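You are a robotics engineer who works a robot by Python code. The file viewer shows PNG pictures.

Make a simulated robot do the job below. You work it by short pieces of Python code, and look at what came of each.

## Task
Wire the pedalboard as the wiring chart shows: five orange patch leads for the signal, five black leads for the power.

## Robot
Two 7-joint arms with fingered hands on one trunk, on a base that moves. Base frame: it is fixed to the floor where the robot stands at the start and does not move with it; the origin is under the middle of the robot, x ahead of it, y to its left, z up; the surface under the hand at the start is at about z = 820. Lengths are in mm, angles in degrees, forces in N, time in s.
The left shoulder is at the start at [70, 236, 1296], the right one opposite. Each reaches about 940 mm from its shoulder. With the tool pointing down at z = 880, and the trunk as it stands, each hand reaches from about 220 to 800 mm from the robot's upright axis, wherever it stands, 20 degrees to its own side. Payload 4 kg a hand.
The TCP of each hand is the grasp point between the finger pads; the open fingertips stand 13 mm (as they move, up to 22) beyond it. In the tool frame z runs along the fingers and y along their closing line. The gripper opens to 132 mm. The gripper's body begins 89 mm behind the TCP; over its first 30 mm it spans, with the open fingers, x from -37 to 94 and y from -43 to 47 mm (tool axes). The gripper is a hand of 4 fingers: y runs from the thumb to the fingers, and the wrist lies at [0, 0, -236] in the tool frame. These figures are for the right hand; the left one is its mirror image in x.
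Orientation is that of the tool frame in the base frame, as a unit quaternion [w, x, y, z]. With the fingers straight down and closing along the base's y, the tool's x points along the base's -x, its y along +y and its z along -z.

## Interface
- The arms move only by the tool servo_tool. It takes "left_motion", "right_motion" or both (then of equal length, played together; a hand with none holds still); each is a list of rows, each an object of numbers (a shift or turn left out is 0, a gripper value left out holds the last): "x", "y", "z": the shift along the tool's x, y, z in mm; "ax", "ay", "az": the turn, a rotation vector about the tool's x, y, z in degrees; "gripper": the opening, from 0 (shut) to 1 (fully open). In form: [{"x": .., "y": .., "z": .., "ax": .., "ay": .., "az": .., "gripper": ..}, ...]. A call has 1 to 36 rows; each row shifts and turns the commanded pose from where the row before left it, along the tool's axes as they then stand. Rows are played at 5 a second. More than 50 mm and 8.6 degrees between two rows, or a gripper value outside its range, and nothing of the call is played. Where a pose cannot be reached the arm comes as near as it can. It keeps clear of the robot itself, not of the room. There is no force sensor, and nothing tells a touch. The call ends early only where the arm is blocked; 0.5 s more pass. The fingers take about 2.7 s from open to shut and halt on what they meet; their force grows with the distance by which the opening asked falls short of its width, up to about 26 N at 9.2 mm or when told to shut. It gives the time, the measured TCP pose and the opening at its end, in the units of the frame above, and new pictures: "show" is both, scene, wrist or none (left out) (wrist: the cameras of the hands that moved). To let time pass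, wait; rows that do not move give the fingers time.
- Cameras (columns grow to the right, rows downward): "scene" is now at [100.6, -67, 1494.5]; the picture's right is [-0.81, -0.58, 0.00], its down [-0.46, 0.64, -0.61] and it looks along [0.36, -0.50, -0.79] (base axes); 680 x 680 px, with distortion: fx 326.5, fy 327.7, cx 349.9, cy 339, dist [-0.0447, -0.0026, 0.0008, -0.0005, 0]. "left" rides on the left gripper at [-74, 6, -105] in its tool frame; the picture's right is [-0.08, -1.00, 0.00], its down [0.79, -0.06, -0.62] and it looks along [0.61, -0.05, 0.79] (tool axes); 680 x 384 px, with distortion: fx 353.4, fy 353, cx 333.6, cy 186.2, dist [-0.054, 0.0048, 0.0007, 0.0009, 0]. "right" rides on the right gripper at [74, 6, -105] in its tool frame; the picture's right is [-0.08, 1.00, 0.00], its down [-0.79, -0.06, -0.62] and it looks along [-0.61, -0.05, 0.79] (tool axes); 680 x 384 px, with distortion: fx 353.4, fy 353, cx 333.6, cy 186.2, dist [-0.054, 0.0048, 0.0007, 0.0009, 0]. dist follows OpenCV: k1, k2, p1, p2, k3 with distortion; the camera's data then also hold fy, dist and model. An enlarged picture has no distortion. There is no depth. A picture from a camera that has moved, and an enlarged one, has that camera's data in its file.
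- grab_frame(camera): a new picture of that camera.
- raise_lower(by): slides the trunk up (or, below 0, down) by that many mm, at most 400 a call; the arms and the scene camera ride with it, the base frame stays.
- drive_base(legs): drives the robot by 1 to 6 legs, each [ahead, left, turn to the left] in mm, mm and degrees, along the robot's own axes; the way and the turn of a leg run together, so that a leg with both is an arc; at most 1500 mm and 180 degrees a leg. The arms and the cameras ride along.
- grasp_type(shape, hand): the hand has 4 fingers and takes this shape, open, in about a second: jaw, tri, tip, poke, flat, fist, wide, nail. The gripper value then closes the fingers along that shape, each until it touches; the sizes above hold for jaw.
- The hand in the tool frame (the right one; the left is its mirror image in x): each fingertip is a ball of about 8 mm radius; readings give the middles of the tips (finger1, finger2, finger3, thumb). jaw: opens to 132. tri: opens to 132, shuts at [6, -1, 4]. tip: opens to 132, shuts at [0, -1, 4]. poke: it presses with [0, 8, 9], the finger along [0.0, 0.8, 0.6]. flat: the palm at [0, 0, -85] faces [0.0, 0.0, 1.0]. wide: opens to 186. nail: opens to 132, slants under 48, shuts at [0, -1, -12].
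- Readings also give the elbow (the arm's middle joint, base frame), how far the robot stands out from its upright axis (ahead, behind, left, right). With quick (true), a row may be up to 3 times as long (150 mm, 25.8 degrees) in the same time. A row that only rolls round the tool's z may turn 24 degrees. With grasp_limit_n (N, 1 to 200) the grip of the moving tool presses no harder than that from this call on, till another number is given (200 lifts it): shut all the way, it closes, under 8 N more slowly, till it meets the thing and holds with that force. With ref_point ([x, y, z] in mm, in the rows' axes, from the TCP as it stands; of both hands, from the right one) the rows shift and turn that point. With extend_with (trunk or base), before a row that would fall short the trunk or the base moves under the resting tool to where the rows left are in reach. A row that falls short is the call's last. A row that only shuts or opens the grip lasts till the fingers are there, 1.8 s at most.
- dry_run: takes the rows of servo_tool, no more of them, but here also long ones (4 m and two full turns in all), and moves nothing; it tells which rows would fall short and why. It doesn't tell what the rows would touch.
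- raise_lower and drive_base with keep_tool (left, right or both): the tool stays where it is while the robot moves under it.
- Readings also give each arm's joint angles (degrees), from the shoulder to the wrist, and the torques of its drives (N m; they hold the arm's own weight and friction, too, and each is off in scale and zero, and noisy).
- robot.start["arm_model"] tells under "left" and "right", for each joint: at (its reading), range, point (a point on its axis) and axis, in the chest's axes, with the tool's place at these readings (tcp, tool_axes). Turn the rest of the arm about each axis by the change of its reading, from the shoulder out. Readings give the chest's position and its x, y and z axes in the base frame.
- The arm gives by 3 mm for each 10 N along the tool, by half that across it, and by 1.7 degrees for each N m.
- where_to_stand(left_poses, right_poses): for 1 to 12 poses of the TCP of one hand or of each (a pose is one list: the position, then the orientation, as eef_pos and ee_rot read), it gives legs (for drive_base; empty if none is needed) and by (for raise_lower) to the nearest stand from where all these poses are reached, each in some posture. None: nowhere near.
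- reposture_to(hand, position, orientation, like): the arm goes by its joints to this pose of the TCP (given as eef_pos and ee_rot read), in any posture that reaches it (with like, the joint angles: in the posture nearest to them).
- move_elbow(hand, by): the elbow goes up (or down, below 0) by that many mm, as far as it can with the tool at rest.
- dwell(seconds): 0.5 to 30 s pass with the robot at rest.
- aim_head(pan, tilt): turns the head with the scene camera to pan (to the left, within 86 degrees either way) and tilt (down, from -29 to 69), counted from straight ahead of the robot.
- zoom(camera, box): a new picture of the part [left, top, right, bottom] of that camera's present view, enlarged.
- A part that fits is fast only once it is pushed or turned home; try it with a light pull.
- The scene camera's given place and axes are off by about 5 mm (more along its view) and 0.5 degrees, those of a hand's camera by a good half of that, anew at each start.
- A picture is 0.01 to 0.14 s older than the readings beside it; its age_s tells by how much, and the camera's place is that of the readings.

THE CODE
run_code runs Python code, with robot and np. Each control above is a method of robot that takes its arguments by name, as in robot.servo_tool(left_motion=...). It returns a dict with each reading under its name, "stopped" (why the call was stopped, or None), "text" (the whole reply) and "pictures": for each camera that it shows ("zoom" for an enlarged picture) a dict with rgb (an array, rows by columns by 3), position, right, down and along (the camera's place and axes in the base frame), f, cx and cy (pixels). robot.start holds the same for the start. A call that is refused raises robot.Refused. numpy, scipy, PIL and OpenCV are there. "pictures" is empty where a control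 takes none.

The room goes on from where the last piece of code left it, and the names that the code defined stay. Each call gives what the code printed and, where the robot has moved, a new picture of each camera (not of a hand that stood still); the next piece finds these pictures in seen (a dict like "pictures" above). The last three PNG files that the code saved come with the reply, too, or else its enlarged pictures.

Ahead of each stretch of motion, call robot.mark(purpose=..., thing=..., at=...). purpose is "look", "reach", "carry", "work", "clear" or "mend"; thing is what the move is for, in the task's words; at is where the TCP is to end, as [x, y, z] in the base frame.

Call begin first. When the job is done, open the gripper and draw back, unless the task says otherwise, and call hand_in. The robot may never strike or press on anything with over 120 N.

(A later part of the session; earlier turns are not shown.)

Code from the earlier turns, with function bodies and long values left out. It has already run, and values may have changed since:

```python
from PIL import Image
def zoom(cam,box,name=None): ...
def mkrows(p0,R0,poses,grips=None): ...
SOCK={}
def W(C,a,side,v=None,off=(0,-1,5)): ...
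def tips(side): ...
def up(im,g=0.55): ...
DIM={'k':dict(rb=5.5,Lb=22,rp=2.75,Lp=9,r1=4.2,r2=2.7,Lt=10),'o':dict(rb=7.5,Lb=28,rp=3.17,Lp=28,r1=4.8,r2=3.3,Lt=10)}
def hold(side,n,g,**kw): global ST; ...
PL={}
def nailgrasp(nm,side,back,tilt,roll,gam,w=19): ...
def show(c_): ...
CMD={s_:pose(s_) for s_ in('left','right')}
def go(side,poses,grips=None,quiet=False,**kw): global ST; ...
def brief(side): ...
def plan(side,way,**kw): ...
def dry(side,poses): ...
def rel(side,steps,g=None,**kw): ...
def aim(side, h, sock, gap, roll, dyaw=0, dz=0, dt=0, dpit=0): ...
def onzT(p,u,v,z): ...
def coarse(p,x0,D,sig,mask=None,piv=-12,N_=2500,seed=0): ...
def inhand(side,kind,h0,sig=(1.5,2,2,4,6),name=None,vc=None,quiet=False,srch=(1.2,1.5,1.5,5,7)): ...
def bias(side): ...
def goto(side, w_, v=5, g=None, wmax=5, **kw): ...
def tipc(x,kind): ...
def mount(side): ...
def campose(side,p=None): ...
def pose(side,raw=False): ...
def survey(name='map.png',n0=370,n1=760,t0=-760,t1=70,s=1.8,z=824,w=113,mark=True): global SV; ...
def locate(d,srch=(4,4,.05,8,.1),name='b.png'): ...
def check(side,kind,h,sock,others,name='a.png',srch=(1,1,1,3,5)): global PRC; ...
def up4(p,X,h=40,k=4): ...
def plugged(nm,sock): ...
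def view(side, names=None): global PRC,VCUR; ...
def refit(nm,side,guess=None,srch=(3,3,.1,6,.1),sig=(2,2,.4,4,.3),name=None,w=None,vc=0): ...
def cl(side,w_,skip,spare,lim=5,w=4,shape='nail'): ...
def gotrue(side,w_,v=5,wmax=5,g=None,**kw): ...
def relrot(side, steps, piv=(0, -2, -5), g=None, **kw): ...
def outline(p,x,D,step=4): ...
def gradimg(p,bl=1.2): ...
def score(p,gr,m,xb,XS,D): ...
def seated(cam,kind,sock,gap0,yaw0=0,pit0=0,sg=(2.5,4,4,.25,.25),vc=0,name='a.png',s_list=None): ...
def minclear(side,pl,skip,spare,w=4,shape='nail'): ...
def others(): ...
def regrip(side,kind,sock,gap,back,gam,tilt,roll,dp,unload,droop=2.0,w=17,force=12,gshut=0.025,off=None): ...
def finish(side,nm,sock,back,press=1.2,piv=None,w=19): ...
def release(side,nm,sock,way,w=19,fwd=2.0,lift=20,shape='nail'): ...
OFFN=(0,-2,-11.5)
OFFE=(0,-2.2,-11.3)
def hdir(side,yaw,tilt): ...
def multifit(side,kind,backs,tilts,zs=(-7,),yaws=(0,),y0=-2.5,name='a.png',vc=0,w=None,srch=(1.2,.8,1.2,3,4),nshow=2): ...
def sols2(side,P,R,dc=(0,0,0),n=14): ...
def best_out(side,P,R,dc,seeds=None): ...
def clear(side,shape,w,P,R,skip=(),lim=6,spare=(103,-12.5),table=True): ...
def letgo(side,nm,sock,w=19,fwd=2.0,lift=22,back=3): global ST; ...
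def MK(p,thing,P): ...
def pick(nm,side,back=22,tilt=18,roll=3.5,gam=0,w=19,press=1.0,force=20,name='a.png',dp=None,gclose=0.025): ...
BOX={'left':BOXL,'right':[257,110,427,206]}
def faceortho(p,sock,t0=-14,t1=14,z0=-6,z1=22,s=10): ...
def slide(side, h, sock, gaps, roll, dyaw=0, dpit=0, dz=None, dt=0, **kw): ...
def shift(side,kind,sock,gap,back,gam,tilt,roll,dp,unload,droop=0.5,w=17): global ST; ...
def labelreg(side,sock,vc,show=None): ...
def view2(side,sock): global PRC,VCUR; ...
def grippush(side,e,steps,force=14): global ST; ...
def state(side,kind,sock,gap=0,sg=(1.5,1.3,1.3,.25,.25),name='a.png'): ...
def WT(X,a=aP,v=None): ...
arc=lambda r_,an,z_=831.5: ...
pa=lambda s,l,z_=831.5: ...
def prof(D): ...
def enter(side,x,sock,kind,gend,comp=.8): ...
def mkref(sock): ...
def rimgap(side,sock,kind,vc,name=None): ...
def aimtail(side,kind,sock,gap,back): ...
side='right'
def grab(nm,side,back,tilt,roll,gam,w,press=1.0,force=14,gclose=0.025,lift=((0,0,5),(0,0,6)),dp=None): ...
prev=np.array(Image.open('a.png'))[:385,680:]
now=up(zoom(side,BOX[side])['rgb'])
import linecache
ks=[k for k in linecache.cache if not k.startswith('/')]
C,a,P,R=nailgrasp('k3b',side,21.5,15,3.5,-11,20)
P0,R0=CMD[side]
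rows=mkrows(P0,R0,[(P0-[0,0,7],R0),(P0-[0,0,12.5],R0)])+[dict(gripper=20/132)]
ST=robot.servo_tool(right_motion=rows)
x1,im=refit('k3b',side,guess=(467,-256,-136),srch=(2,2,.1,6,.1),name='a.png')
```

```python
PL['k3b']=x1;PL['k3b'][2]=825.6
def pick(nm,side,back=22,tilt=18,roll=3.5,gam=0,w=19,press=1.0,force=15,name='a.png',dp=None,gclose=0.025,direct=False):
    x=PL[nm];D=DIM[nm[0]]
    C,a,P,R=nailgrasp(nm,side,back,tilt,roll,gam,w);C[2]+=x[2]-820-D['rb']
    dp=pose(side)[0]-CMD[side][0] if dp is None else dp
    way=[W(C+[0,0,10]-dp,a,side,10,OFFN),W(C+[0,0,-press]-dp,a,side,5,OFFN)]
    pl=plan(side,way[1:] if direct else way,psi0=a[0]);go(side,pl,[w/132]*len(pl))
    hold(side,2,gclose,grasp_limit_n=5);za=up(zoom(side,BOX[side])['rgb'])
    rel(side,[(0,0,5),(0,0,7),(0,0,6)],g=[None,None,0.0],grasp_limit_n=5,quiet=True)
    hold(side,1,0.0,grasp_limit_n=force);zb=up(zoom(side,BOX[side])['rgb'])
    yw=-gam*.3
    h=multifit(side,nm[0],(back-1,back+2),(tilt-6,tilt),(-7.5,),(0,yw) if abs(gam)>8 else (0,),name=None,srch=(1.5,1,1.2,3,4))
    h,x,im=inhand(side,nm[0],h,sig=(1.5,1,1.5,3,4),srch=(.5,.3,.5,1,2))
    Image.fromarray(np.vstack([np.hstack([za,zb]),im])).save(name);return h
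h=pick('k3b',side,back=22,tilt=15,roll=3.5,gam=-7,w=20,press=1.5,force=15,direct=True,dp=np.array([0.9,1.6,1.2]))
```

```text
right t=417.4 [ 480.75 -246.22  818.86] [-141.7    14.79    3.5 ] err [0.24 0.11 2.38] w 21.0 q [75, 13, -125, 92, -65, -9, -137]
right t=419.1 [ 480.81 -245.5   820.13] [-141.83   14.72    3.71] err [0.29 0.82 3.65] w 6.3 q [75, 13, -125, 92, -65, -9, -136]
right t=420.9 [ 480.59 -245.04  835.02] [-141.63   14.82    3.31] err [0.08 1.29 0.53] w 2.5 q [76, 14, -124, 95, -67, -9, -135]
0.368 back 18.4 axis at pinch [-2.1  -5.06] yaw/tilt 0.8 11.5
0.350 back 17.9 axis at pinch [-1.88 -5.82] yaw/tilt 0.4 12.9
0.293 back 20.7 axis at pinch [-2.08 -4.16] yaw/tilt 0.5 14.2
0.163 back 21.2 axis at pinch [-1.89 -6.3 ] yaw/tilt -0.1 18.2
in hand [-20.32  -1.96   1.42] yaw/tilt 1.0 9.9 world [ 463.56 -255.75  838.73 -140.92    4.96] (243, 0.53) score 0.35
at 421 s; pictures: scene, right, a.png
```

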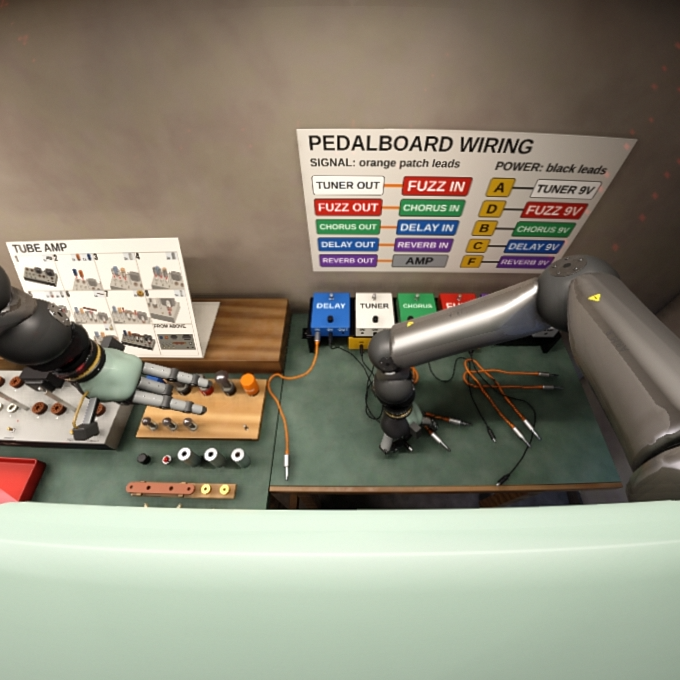

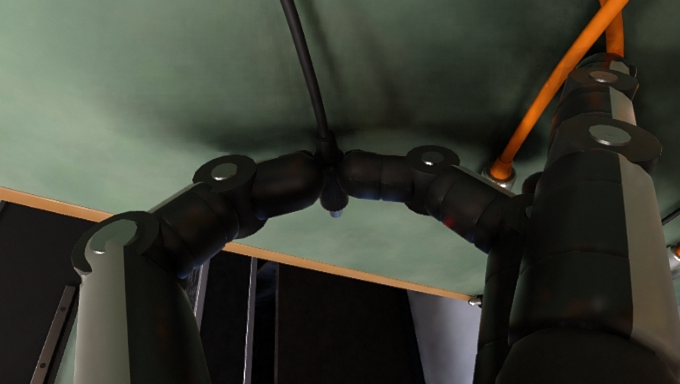

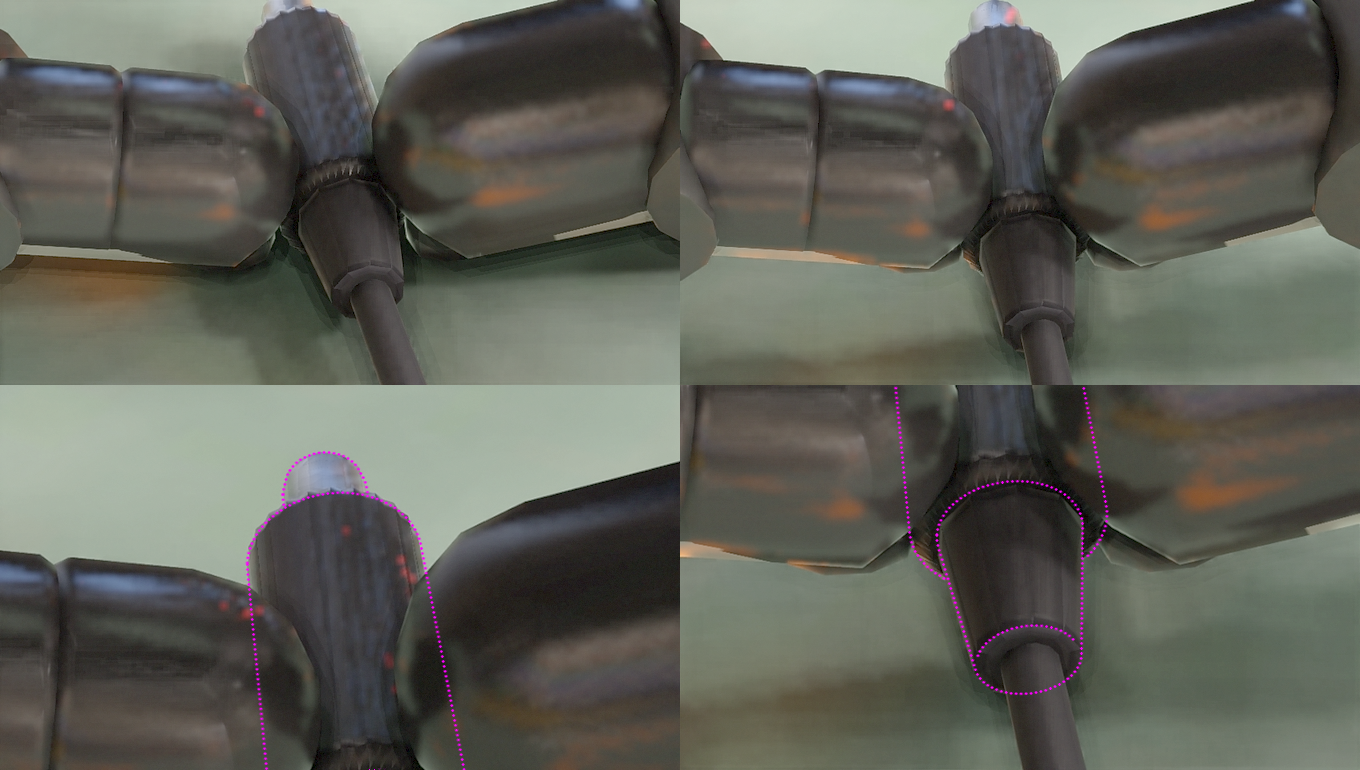

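```python
sock='chorus_9v';w_=aim(side,h,sock,21,30);print(w_,cl(side,aim(side,h,sock,0,30),('k3b',),(103,-12.5),lim=8,w=3))
dp=np.array([0.5,0.7,0.8])
way=[([492,-238,865],210,15,4,14),([530,-220,905],140,14,7,25),([580,-240,930],55,12,16,25),(w_[0]+[-32,3,6],w_[1]+6,w_[2],28,18),(w_[0]-dp,*w_[1:],8)]
pl=plan(side,way,psi0=218);print(len(pl),minclear(side,pl,('k3b',),(103,-12.5),w=3));d=dry(side,pl[:36]);print(d)
if 'every row' in str(d):
    MK('carry','black lead from B to CHORUS 9V',aim(side,h,sock,0,30)[0]);go(side,pl)
    h,x=check(side,'k',h,sock,others(),srch=(1,.7,1,3,5))
```

```text
(array([ 695.72, -294.7 ,  920.23]), np.float64(-1.4551684078266545), np.float64(9.338664300255688), 30) {}
34 [23.5, 30, 30, 30, 30, 30, 30, 30, 30, 30, 30, 30, 30, 30, 30, 30, 30, 30, 30, 30, 30, 30, 30, 30, 30, 30, 30, 30, 30, 30, 30, 25.7, 21.2, 19.2]
every row is in reach
right t=428.1 [ 694.65 -294.57  920.2 ] [-1.53  9.57 30.3 ] err [-0.56  0.83  0.77] w 2.4 q [59, 48, -80, 86, -49, 1, 33]
h [-20.03  -1.82   0.88] yaw/tilt 0.9 9.8 | tip [-11.88  -0.86   1.18] front [-21.06  -0.8    1.12] yaw,pitch -0.4 0.3 obs 2 true-cmd [0.79 0.12 1.37]
at 428 s; pictures: scene, right, a.png
```

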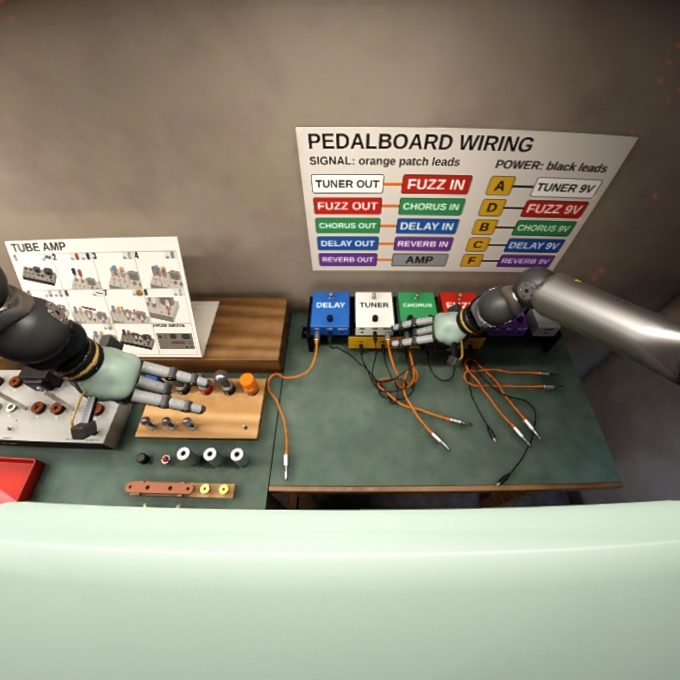

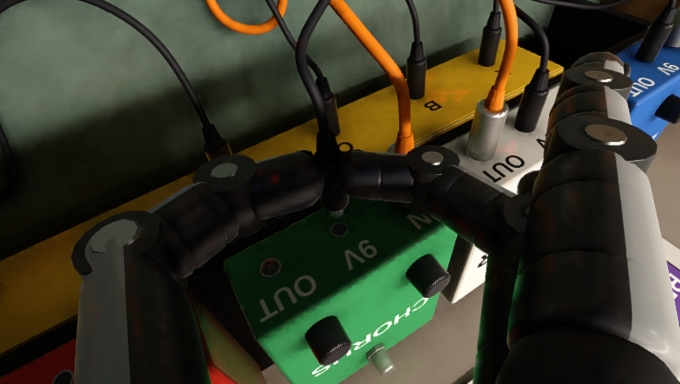

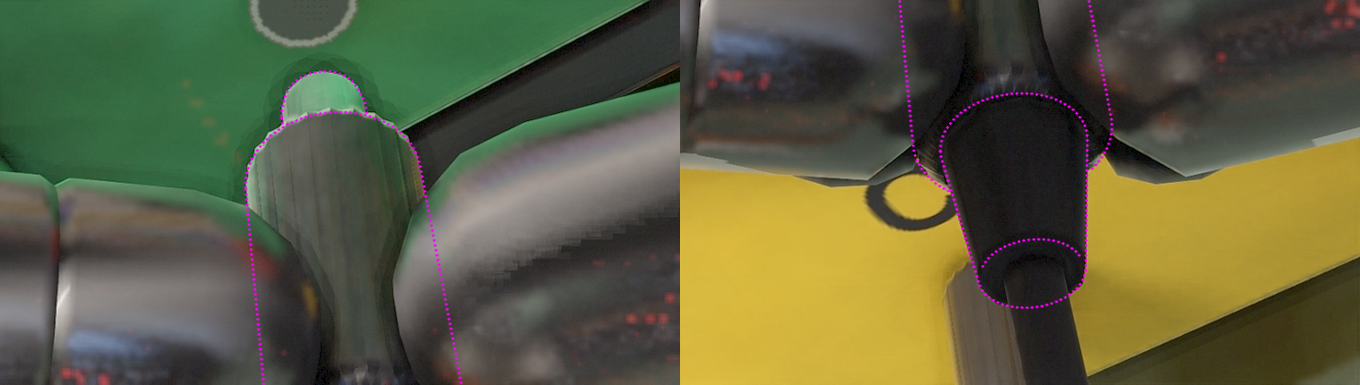

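```python
print(tips(side),cl(side,aim(side,h,sock,0,30),('k3b',),(82,2),lim=10,w=3))
MK('work','black plug into CHORUS 9V',aim(side,h,sock,0,30)[0])
gotrue(side,aim(side,h,sock,11.3,30),v=5)
h,x=check(side,'k',h,sock,others(),srch=(.5,.3,.5,1,2));tq0=np.array(ST[side+'_joint torques']);view2(side,sock)
```

```text
[[ 674.81 -219.55  957.68]
 [ 693.24 -292.61  932.78]
 [ 720.27 -227.27  960.09]
 [ 692.01 -311.34  924.03]] {'front/pedals': 9.2}
right t=428.8 [ 704.04 -295.21  919.83] [-1.39  8.82 30.22] err [-0.92 -0.43  1.42] w 2.4 q [60, 47, -80, 82, -51, 3, 32]
h [-20.24  -1.82   1.2 ] yaw/tilt 1.0 9.6 | tip [-3.55 -0.32 -0.36] front [-12.73  -0.35  -0.33] yaw,pitch 0.2 -0.2 obs 0 true-cmd [-0.92 -0.43  1.42]
obs 0 label 0.97 (0.6, -1.0) true-cmd [-0.38 -0.86  2.11]
at 429 s; pictures: scene, right, a.png
```

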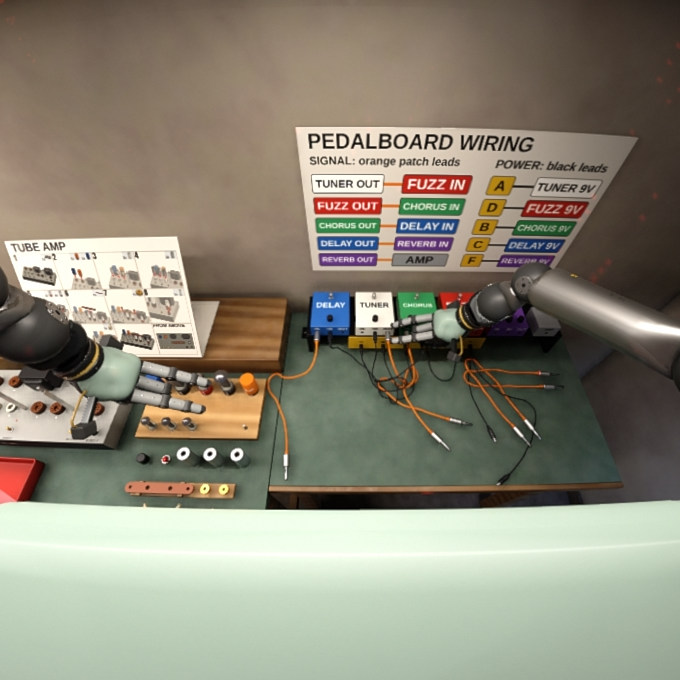

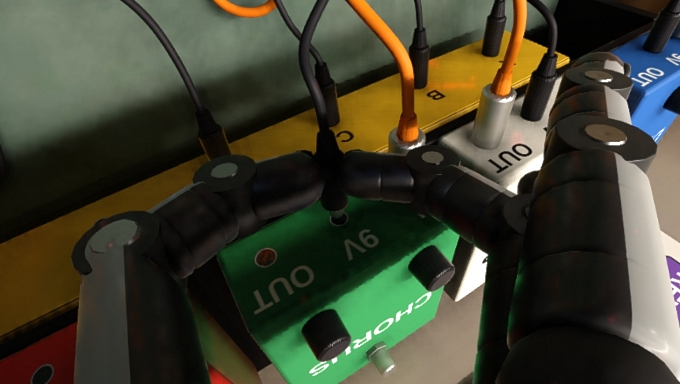

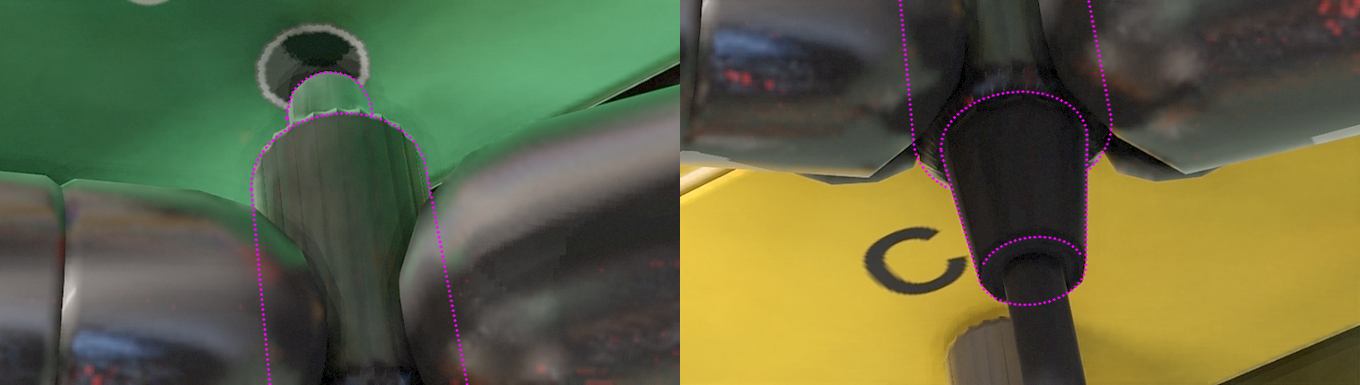

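```python
rel(side,[(1.5,.85,-.35),(2.7,0,0),(3,0,0),(3,0,.3),(3.3,0,.7),(3.2,0,1.0)])
print('push',np.array(ST[side+'_joint torques'])-tq0)
x,y,im=state(side,'k',sock,0.5)
```

```text
right t=430.5 [ 718.58 -294.95  920.6 ] [-1.44  8.69 30.15] err [-3.08 -1.02  0.54] w 1.3 q [61, 44, -80, 78, -52, 4, 31]
push [ 3.66 -1.19  1.84 -0.91  1.32 -0.13 -0.09]
obs 3 label 0.96 (-0.1, 0.0) true-cmd [-2.67 -0.58  0.75]
pinch [-19.8   -4.03   8.46]
chorus_9v gap 4.49 yaw -1.7 pitch 0.3 off [ 0.13 -0.07] score 0.14
at 430 s; pictures: scene, right, a.png
```

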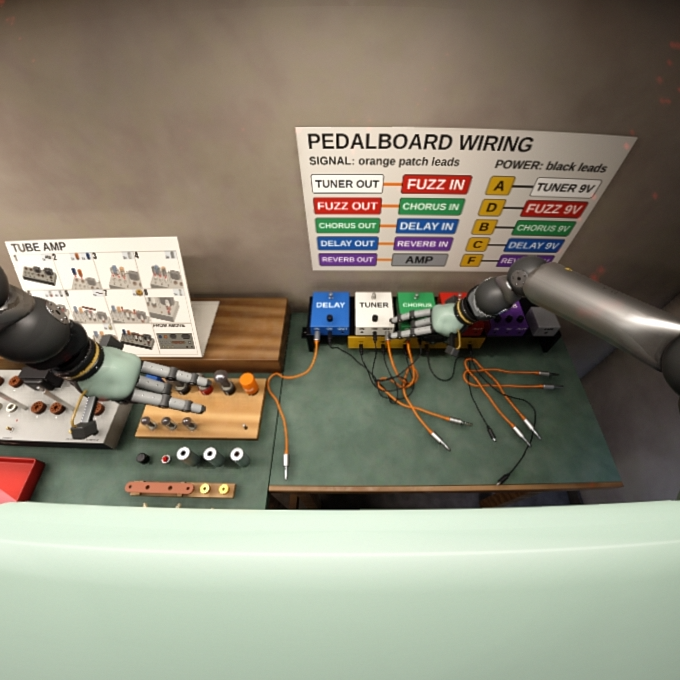

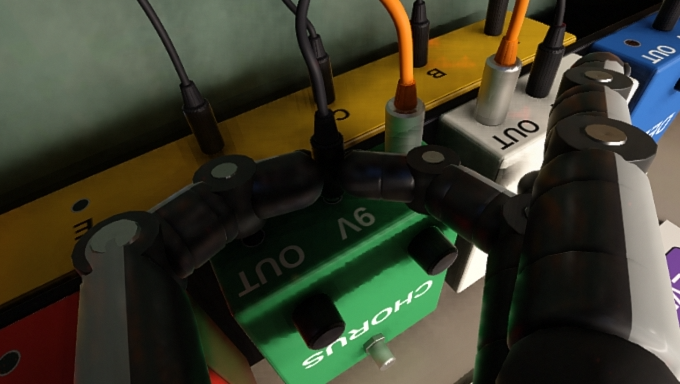

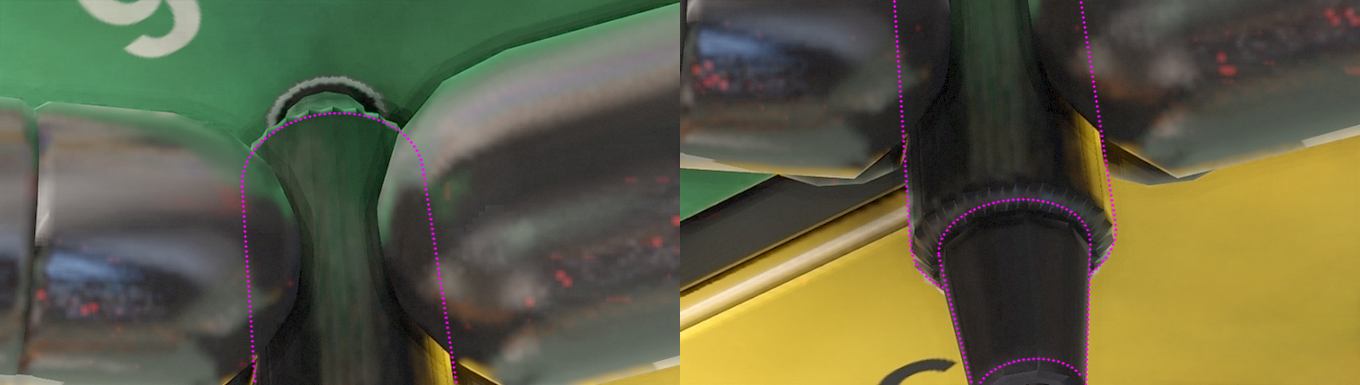

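```python
for roll in (30,34,38):
  for w in (16,6):
    w_=W(SOCK[sock]-[32,0,0.5],(-0.3,10,roll),side,None,OFFE);print(roll,w,cl(side,w_,('k3b',),(95,-7),lim=8,w=w),cl(side,W(SOCK[sock]-[26,0,0.5],(-0.3,10,roll),side,None,OFFE),('k3b',),(82,2),lim=8,w=4))
```

```text
30 16 {'ftip/o2b': 5.5, 'fdist/o2b': 5.5} {'front/pedals': 1.6, 'fdist/o2b': 6.0, 'fmid/o2b': 6.7}
30 6 {'fdist/o2b': 6.4, 'fmid/o2b': 7.6} {'front/pedals': 1.6, 'fdist/o2b': 6.0, 'fmid/o2b': 6.7}
34 16 {'ftip/o2b': 6.5, 'fdist/o2b': 7.3} {'front/pedals': 6.9, 'fdist/o2b': 7.5}
34 6 {'fdist/o2b': 7.9} {'front/pedals': 6.9, 'fdist/o2b': 7.5}
38 16 {'ftip/o2b': 7.5} {}
38 6 {} {}
at 430 s; pictures: none, as the robot has not moved
```

```python
x,y,e=shift(side,'k',sock,4.5,27.5,0,10,34,np.array([0.0,-0.3,1.3]),(-2.6,0,-0.8),droop=0.5,w=17)
x,y,e=aimtail(side,'k',sock,y[0],27.5)
```

```text
right t=432.8 [ 706.57 -290.29  911.44] [-0.28 10.18 34.29] err [-0.33 -0.84  0.33] w 16.4 q [57, 47, -79, 80, -47, 6, 29]
obs 3 true-cmd [-0.36 -0.65  1.02]
chorus_9v gap 4.02 yaw -3.8 pitch 3.5 off [0.23 0.02] score 0.48
pinch [-32.39  -0.24  -0.82] tail - pinch [ 1.02  2.79 -1.1 ]
obs 3 label 0.97 (-0.1, -0.1) true-cmd [-0.37 -0.61  1.06]
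chorus_9v gap 4.36 yaw -3.2 pitch 2.2 off [0.21 0.02] score 0.46
pinch [-32.4   -0.21  -0.78] tail - pinch [ 0.62  2.41 -0.43] in tool [-0.29  1.75  1.8 ]
at 433 s; pictures: scene, right, a.png
```

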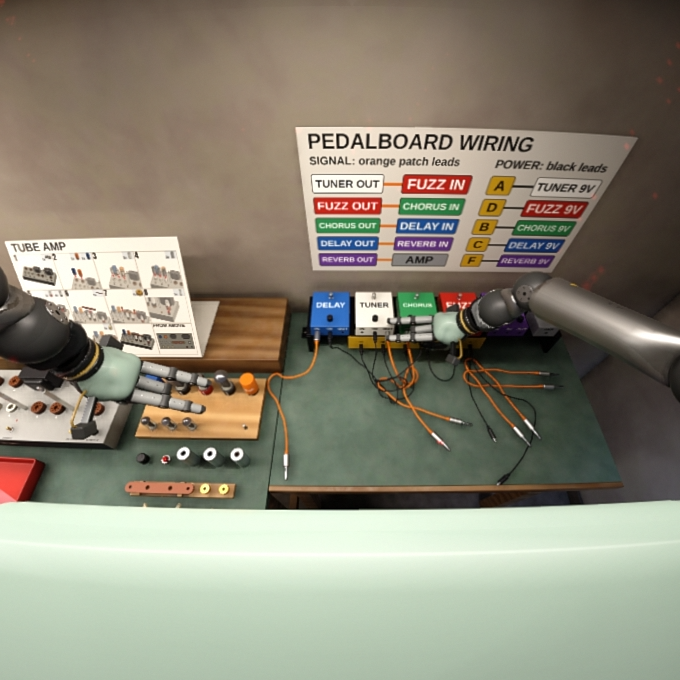

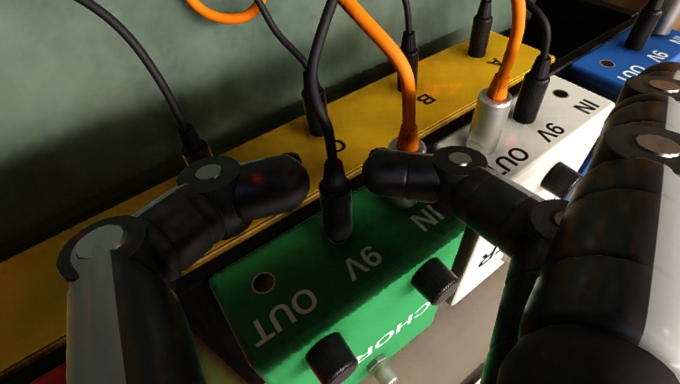

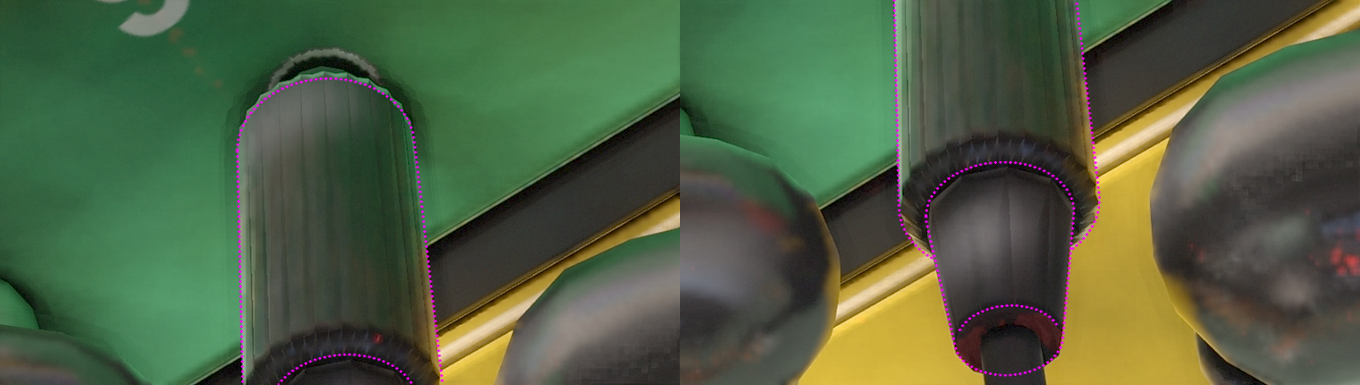

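```python
tq0=np.array(ST[side+'_joint torques'])
grippush(side,(0.3,1.8,0.2),[(1.5,-1.3,.9),(2.5,-.6,.6),(2.5,0,.5),(2.2,0,.7),(1.6,0,.6)],force=13)
x,y,im=state(side,'k',sock)
```

```text
right t=435.1 [ 712.71 -289.85  914.85] [-0.25  9.99 34.36] err [-4.79 -0.3   0.24] w 5.1 q [58, 46, -79, 78, -48, 7, 28]
push [ 6.5   0.52  3.35 -1.79  2.76 -1.06 -0.05]
obs 4 label 0.97 (-0.1, -0.1) true-cmd [-4.73 -0.3   0.51]
pinch [-26.12  -0.03   2.18]
chorus_9v gap -1.44 yaw -0.5 pitch -0.7 off [0.28 0.26] score 0.13
at 435 s; pictures: scene, right, a.png
```

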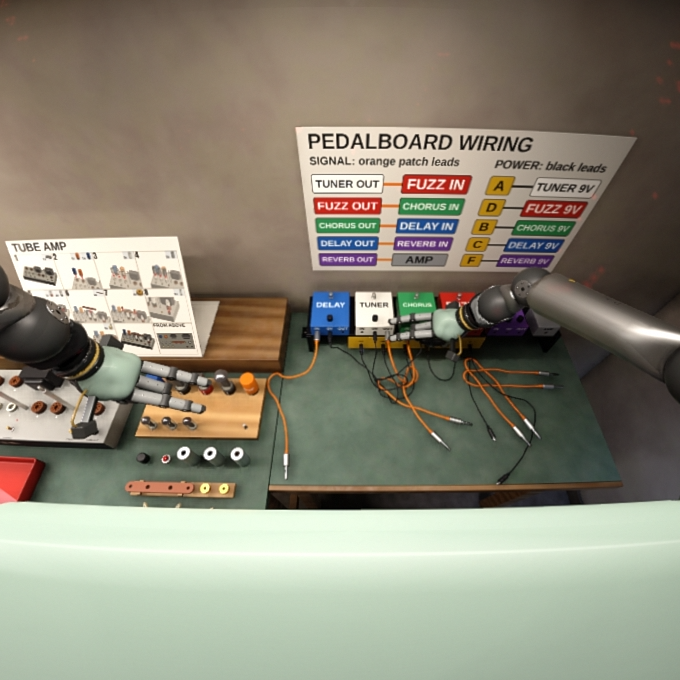

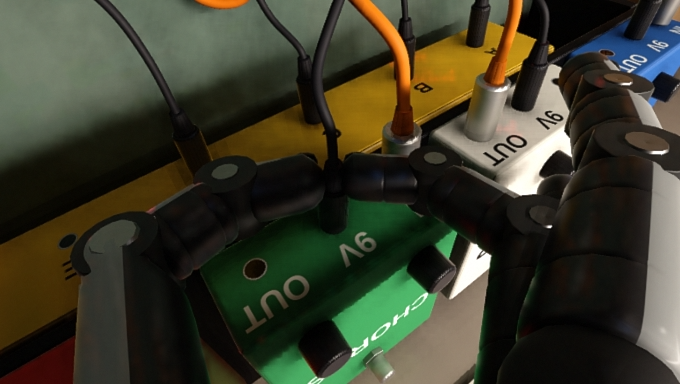

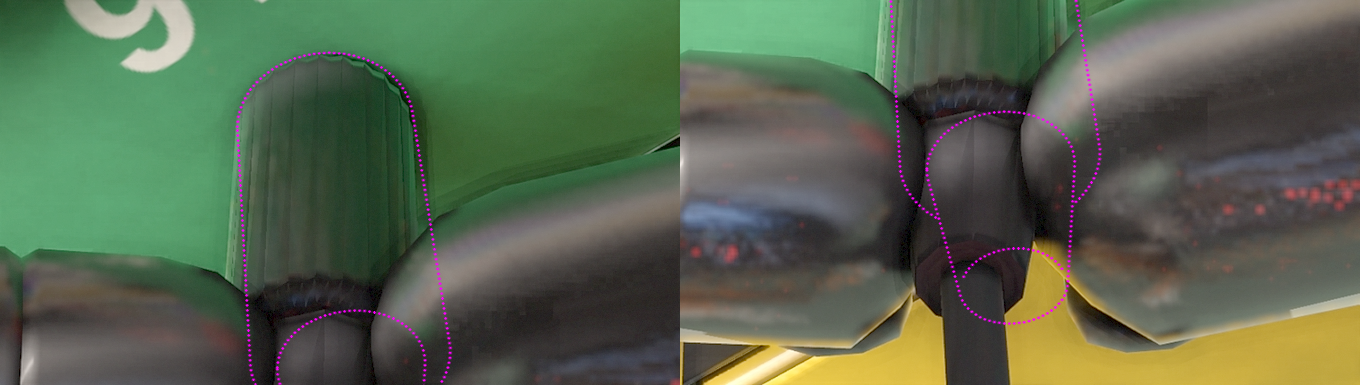

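```python
rel(side,[(0.3,-.6,-1.2),(0.2,-.5,-1.0)]);print('push',np.array(ST[side+'_joint torques'])-tq0)
x,y,im=state(side,'k',sock,-1,sg=(1.5,3,3,.25,.25))
```

```text
right t=435.8 [ 712.95 -289.26  912.38] [-0.37  9.91 34.4 ] err [-5.05  1.39 -0.03] w 5.2 q [58, 46, -79, 78, -48, 7, 28]
push [ 5.9   0.82  2.96 -2.77  2.62 -1.29 -0.03]
obs 3 label 0.96 (-0.1, -0.1) true-cmd [-4.89  0.49  0.7 ]
pinch [-25.73  -0.37   0.13]
chorus_9v gap -0.95 yaw -2.1 pitch -0.4 off [0.17 0.06] score 0.24
at 436 s; pictures: scene, a.png
```

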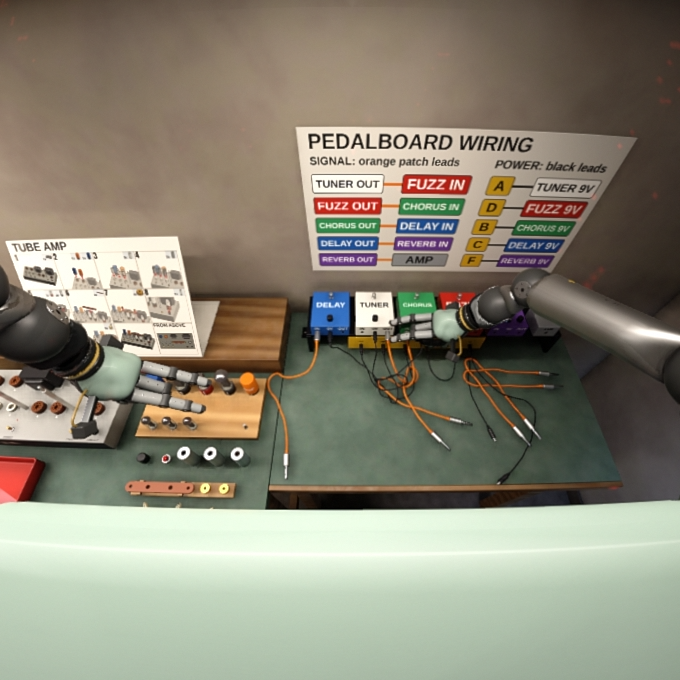

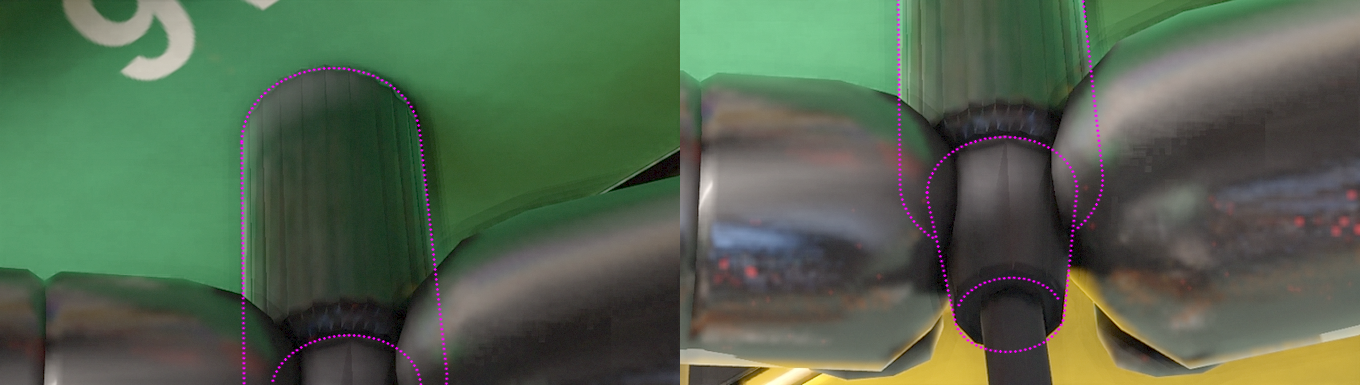

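```python
rel(side,[(-3.1,-.5,-.4),(-3.1,-.4,-.4)]);print('pull',np.array(ST[side+'_joint torques'])-tq0)
x,y,im=state(side,'k',sock,-1,sg=(1.5,3,3,.25,.25))
```

```text
right t=436.7 [ 712.07 -291.47  911.4 ] [-0.21 10.24 34.4 ] err [ 0.27  0.08 -0.21] w 5.1 q [57, 46, -79, 79, -47, 7, 28]
pull [ 1.34  1.36  0.23 -1.06  0.07 -0.52  0.01]
obs 3 label 0.94 (-0.1, -0.1) true-cmd [0.25 0.55 0.5 ]
pinch [-26.83  -1.23  -0.87]
chorus_9v gap -0.97 yaw 2.2 pitch -3.7 off [ 0.03 -0.21] score 0.20
at 437 s; pictures: scene, a.png
```

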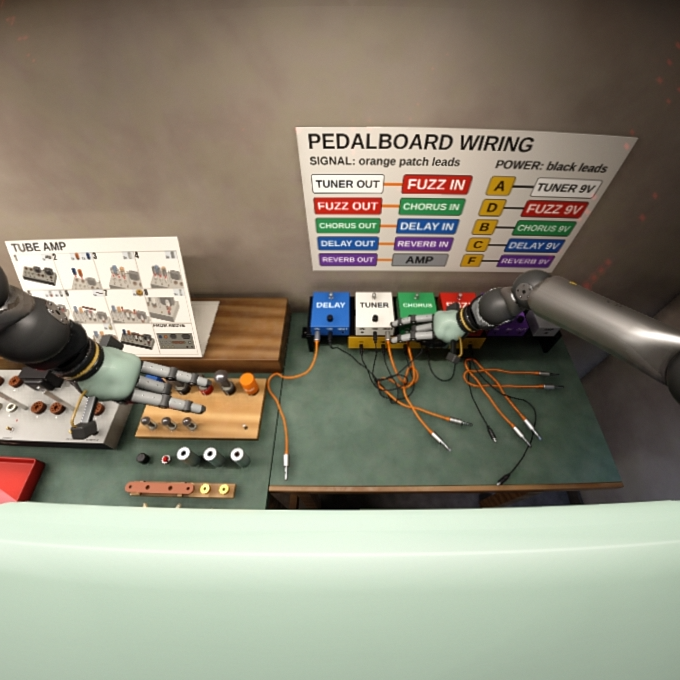

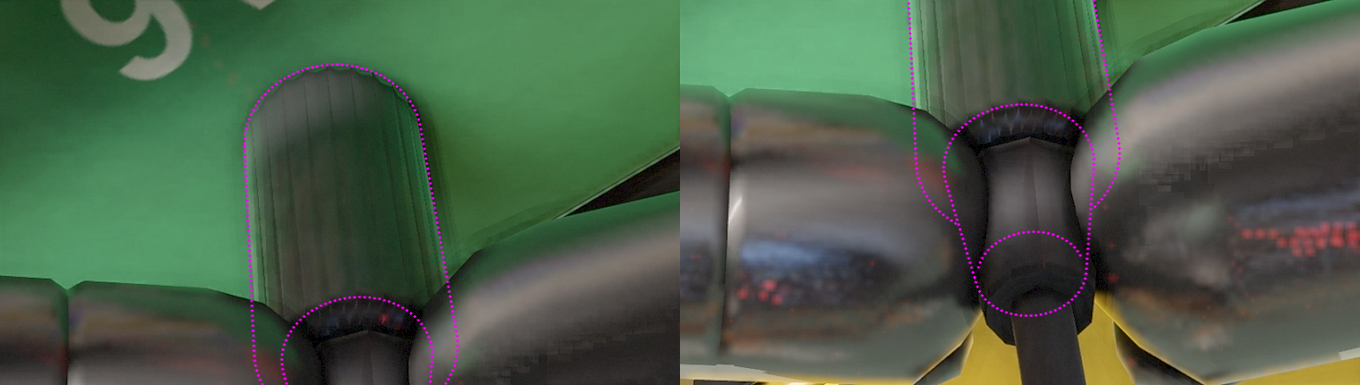

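```python
letgo(side,'k3b',sock,w=17,fwd=0.8,lift=22,back=4)
survey('map.png',370,760,-700,130,1.7,mark=False)
locate({'o1a':None,'o3a':None,'o2a':None})
for gam in (-28,-15,0):
  for tilt in (6,10,15):
    C,a,P,R=nailgrasp('o1a',side,17,tilt,4.5,gam,23)
    o=[best_out(side,P,R,(0,0,dz)) for dz in (0,-60)]
    print(gam,tilt,show(clear(side,'nail',23,P,R,skip=('o1a',),lim=12)),[(round(q[0]),np.round(q[1]).tolist()) if q is not None and q[1] is not None else None for q in o])
```

```text
right t=438.9 [ 705.09 -304.89  931.33] [-0.29 10.08 34.44] err [ 0.38 -1.25  1.77] w 16.4 q [59, 49, -79, 83, -48, 8, 30]
o1a [ 425.84   29.69  827.07 -174.44    0.05] (108, 0.98) 0.64
o3a [ 482.07 -335.49  826.98 -138.68   -0.01] (105, 0.54) 0.72
o2a [ 530.19 -392.82  826.71 -105.75   -0.33] (103, 0.47) 0.79
-28 6 {'ftip/mat': 4.0, 'fdist/mat': 8.3, 'rear/mat': 9.6, 'fmid/mat': 11.0} [(6, [63.0, -17.0, -112.0, 65.0, -69.0, -11.0, -73.0]), (8, [69.0, -15.0, -107.0, 75.0, -75.0, -10.0, -66.0])]
-28 10 {'ftip/mat': 4.0, 'rear/mat': 8.0, 'fdist/mat': 8.3, 'fmid/mat': 11.0} [(7, [63.0, -16.0, -112.0, 63.0, -68.0, -6.0, -76.0]), (9, [69.0, -14.0, -107.0, 74.0, -74.0, -6.0, -69.0])]
-28 15 {'ftip/mat': 4.0, 'rear/mat': 6.1, 'fdist/mat': 8.3, 'fmid/mat': 10.9} [(7, [63.0, -16.0, -111.0, 61.0, -67.0, -1.0, -79.0]), (10, [68.0, -13.0, -106.0, 72.0, -72.0, -1.0, -72.0])]
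-15 6 {'ftip/mat': 4.0, 'fdist/mat': 8.3, 'rear/mat': 9.6, 'fmid/mat': 11.0} [(5, [54.0, -16.0, -98.0, 59.0, -79.0, -26.0, -94.0]), (6, [69.0, -17.0, -108.0, 73.0, -77.0, -10.0, -79.0])]
-15 10 {'ftip/mat': 4.0, 'rear/mat': 8.0, 'fdist/mat': 8.3, 'fmid/mat': 11.0} [(5, [54.0, -17.0, -98.0, 56.0, -79.0, -21.0, -97.0]), (7, [69.0, -16.0, -107.0, 71.0, -76.0, -5.0, -82.0])]
-15 15 {'ftip/mat': 4.0, 'rear/mat': 6.1, 'fdist/mat': 8.3, 'fmid/mat': 10.9} [(5, [55.0, -18.0, -98.0, 51.0, -79.0, -14.0, -101.0]), (7, [69.0, -16.0, -108.0, 68.0, -75.0, 1.0, -85.0])]
0 6 {'ftip/mat': 4.0, 'fdist/mat': 8.3, 'rear/mat': 9.6, 'tprox/cyl': 10.5, 'fmid/mat': 11.0, 'tmid/cyl': 11.0} [(5, [55.0, -18.0, -101.0, 58.0, -79.0, -24.0, -107.0]), (5, [69.0, -18.0, -108.0, 72.0, -78.0, -10.0, -93.0])]
0 10 {'ftip/mat': 4.0, 'rear/mat': 8.0, 'fdist/mat': 8.3, 'tprox/cyl': 10.6, 'fmid/mat': 11.0, 'tmid/cyl': 11.1} [(3, [56.0, -20.0, -101.0, 53.0, -79.0, -19.0, -110.0]), (3, [66.0, -18.0, -105.0, 67.0, -81.0, -9.0, -98.0])]
0 15 {'ftip/mat': 4.0, 'rear/mat': 6.1, 'fdist/mat': 8.3, 'fmid/mat': 10.9, 'tprox/cyl': 10.9, 'tmid/cyl': 11.4} [(1, [9.0, -22.0, -35.0, 65.0, -31.0, -103.0, 157.0]), (3, [10.0, -18.0, -48.0, 78.0, 8.0, -112.0, 128.0])]
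at 439 s; pictures: scene, right, map.png, b.png
```

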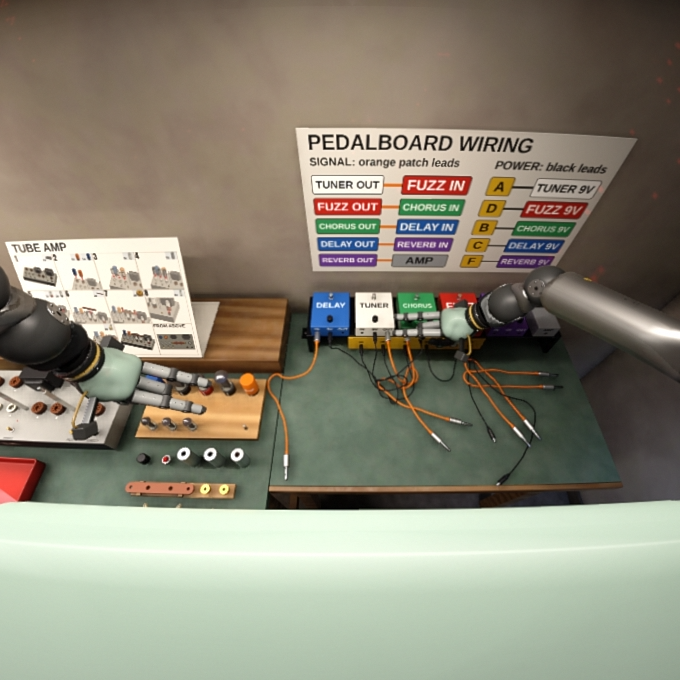

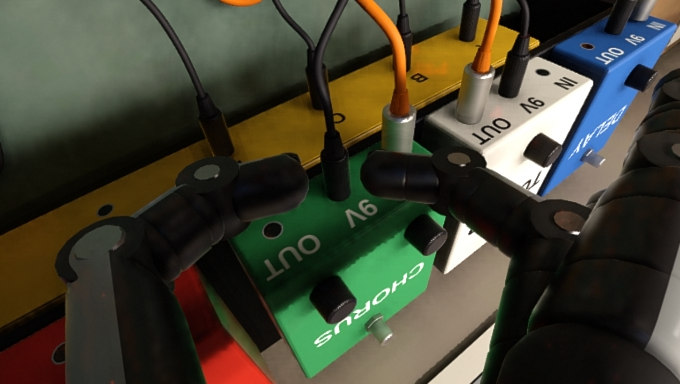

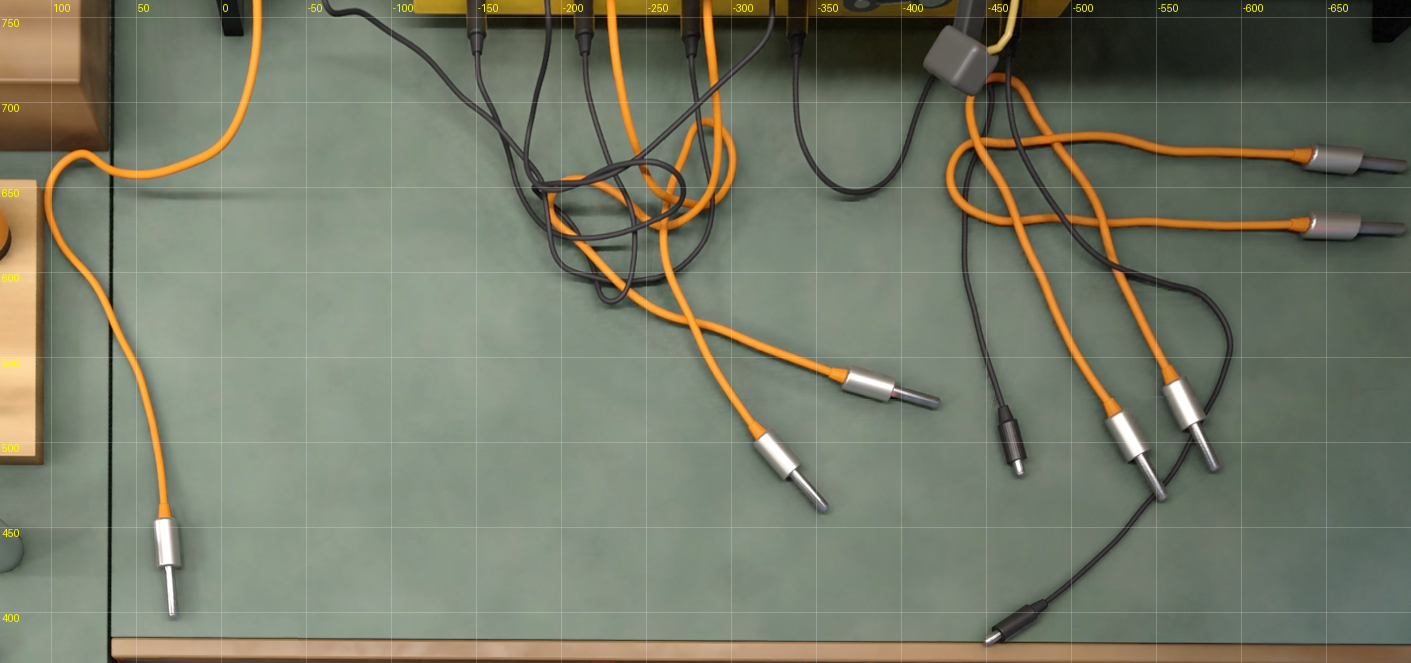

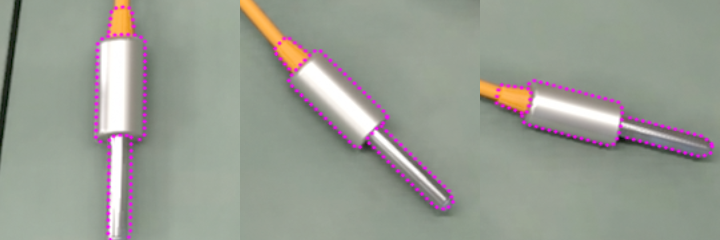

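```python
C,a,P,R=nailgrasp('o1a',side,17,14,4.5,-25,24);a=(a[0]+360,a[1],a[2]);C=C+[-2,0,0];print(C,a)
way=[([672,-295,955],8,11,28,20),([560,-150,945],75,14,10,35),W(C+[8,-15,60],(a[0]-10,a[1],a[2]),side,30,OFFN),W(C+[0,0,36],a,side,12,OFFN)]
pl=plan(side,way,psi0=0);print(len(pl),minclear(side,pl,(),(103,-12.5),w=22))
pl2=pl+plan(side,[W(C+[0,0,-1],a,side,12,OFFN)],start=pl[-1],psi0=160)
print(dry(side,pl2));print(pose('left')[0],tips('left'))
```

```text
[440.76  31.34 830.64] (np.float64(160.5557105884087), 14, 4.5)
24 [21.9, 30, 30, 30, 30, 30, 30, 30, 30, 30, 30, 30, 30, 30, 30, 30, 30, 30, 30, 30, 30, 30, 30, 27.1]
every row is in reach
[ 472.98  229.51 1086.91] [[ 448.75  128.27 1105.76]
 [ 472.32  213.19 1099.12]
 [ 495.12  128.02 1109.36]
 [ 472.22  249.04 1097.06]]
at 439 s; pictures: scene
```

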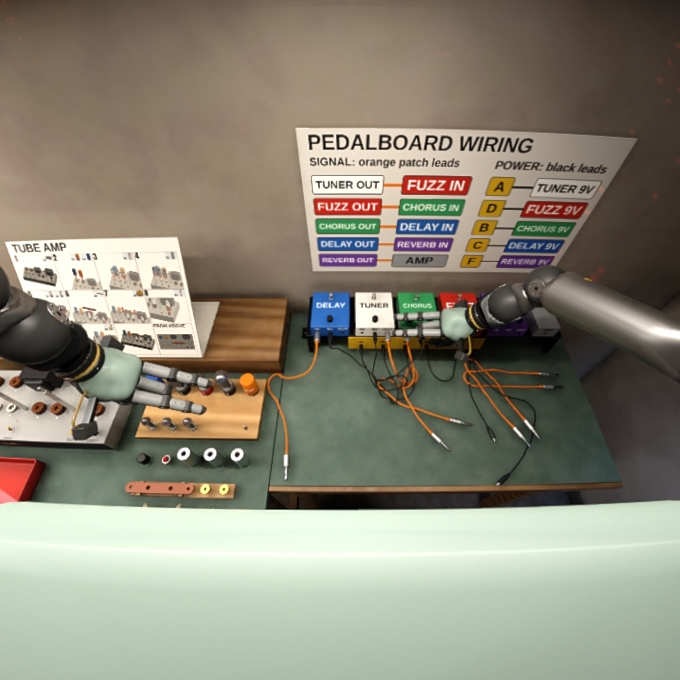

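```python
MK('reach','free plug of the orange lead from DELAY IN',P)
go(side,pl,[None,None]+[24/132]*(len(pl)-2))
x1,im=refit('o1a',side,name='a.png')
```

```text
right t=444.3 [440.53  30.33 857.18] [160.51  14.34   4.39] err [3.35 0.77 1.52] w 21.9 q [71, -16, -115, 70, -65, 4, -72]
o1a [ 425.     30.52  826.25 -174.95    0.72] moved [-0.84  0.83 -0.82 -0.5   0.67] (249, 0.51) 0.71
at 444 s; pictures: scene, right, a.png
```

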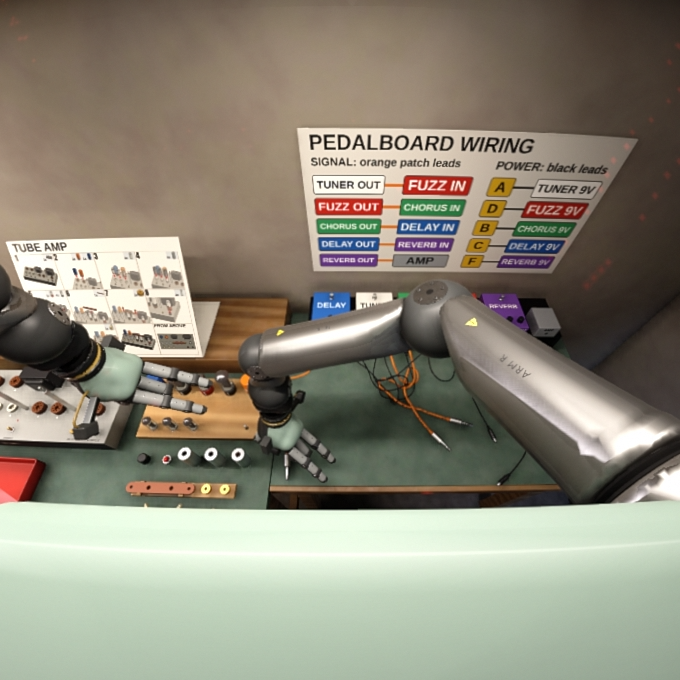

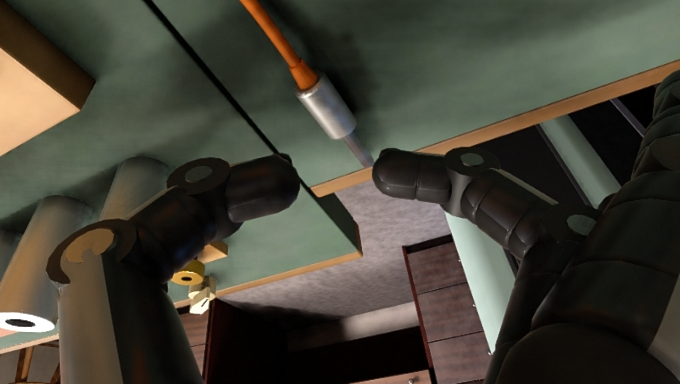

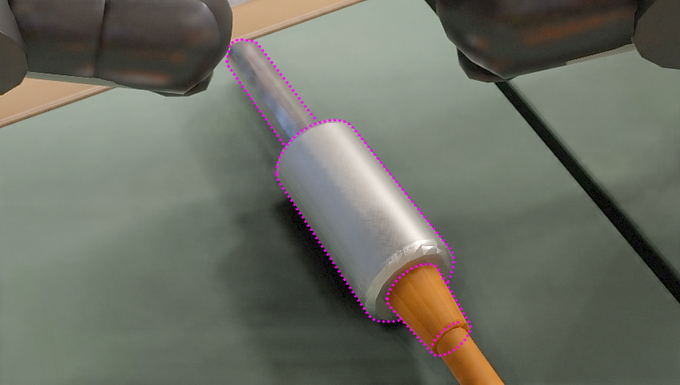

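```python
PL['o1a']=x1
h=pick('o1a',side,back=17.5,tilt=14,roll=4.5,gam=-24,w=24,press=1.0,force=16)
```

```text
right t=446.2 [438.    31.22 818.69] [160.95  13.87   4.24] err [2.48 1.73 2.28] w 22.6 q [67, -18, -119, 64, -62, 4, -76]
right t=447.5 [438.07  30.7  818.44] [160.93  13.84   4.33] err [2.54 1.22 2.04] w 12.3 q [67, -18, -119, 64, -62, 4, -76]
right t=449.3 [437.56  30.67 836.62] [160.93  14.01   4.25] err [2.03 1.18 2.22] w 0.0 q [69, -17, -117, 67, -64, 3, -74]
0.159 back 20.9 axis at pinch [-1.49 -7.12] yaw/tilt 11.0 14.3
0.151 back 21.1 axis at pinch [-1.48 -7.01] yaw/tilt 11.4 13.1
0.143 back 20.3 axis at pinch [-1.12 -7.61] yaw/tilt 11.2 13.7
0.143 back 15.5 axis at pinch [-3.19 -9.55] yaw/tilt 8.9 -0.8
0.141 back 20.8 axis at pinch [-3.54 -7.8 ] yaw/tilt -4.5 8.0
in hand [-20.1    2.89  -1.71] yaw/tilt 11.5 13.5 world [418.74  34.64 843.34 172.39   1.39] (89, 0.83) score 0.15
at 449 s; pictures: scene, right, a.png
```

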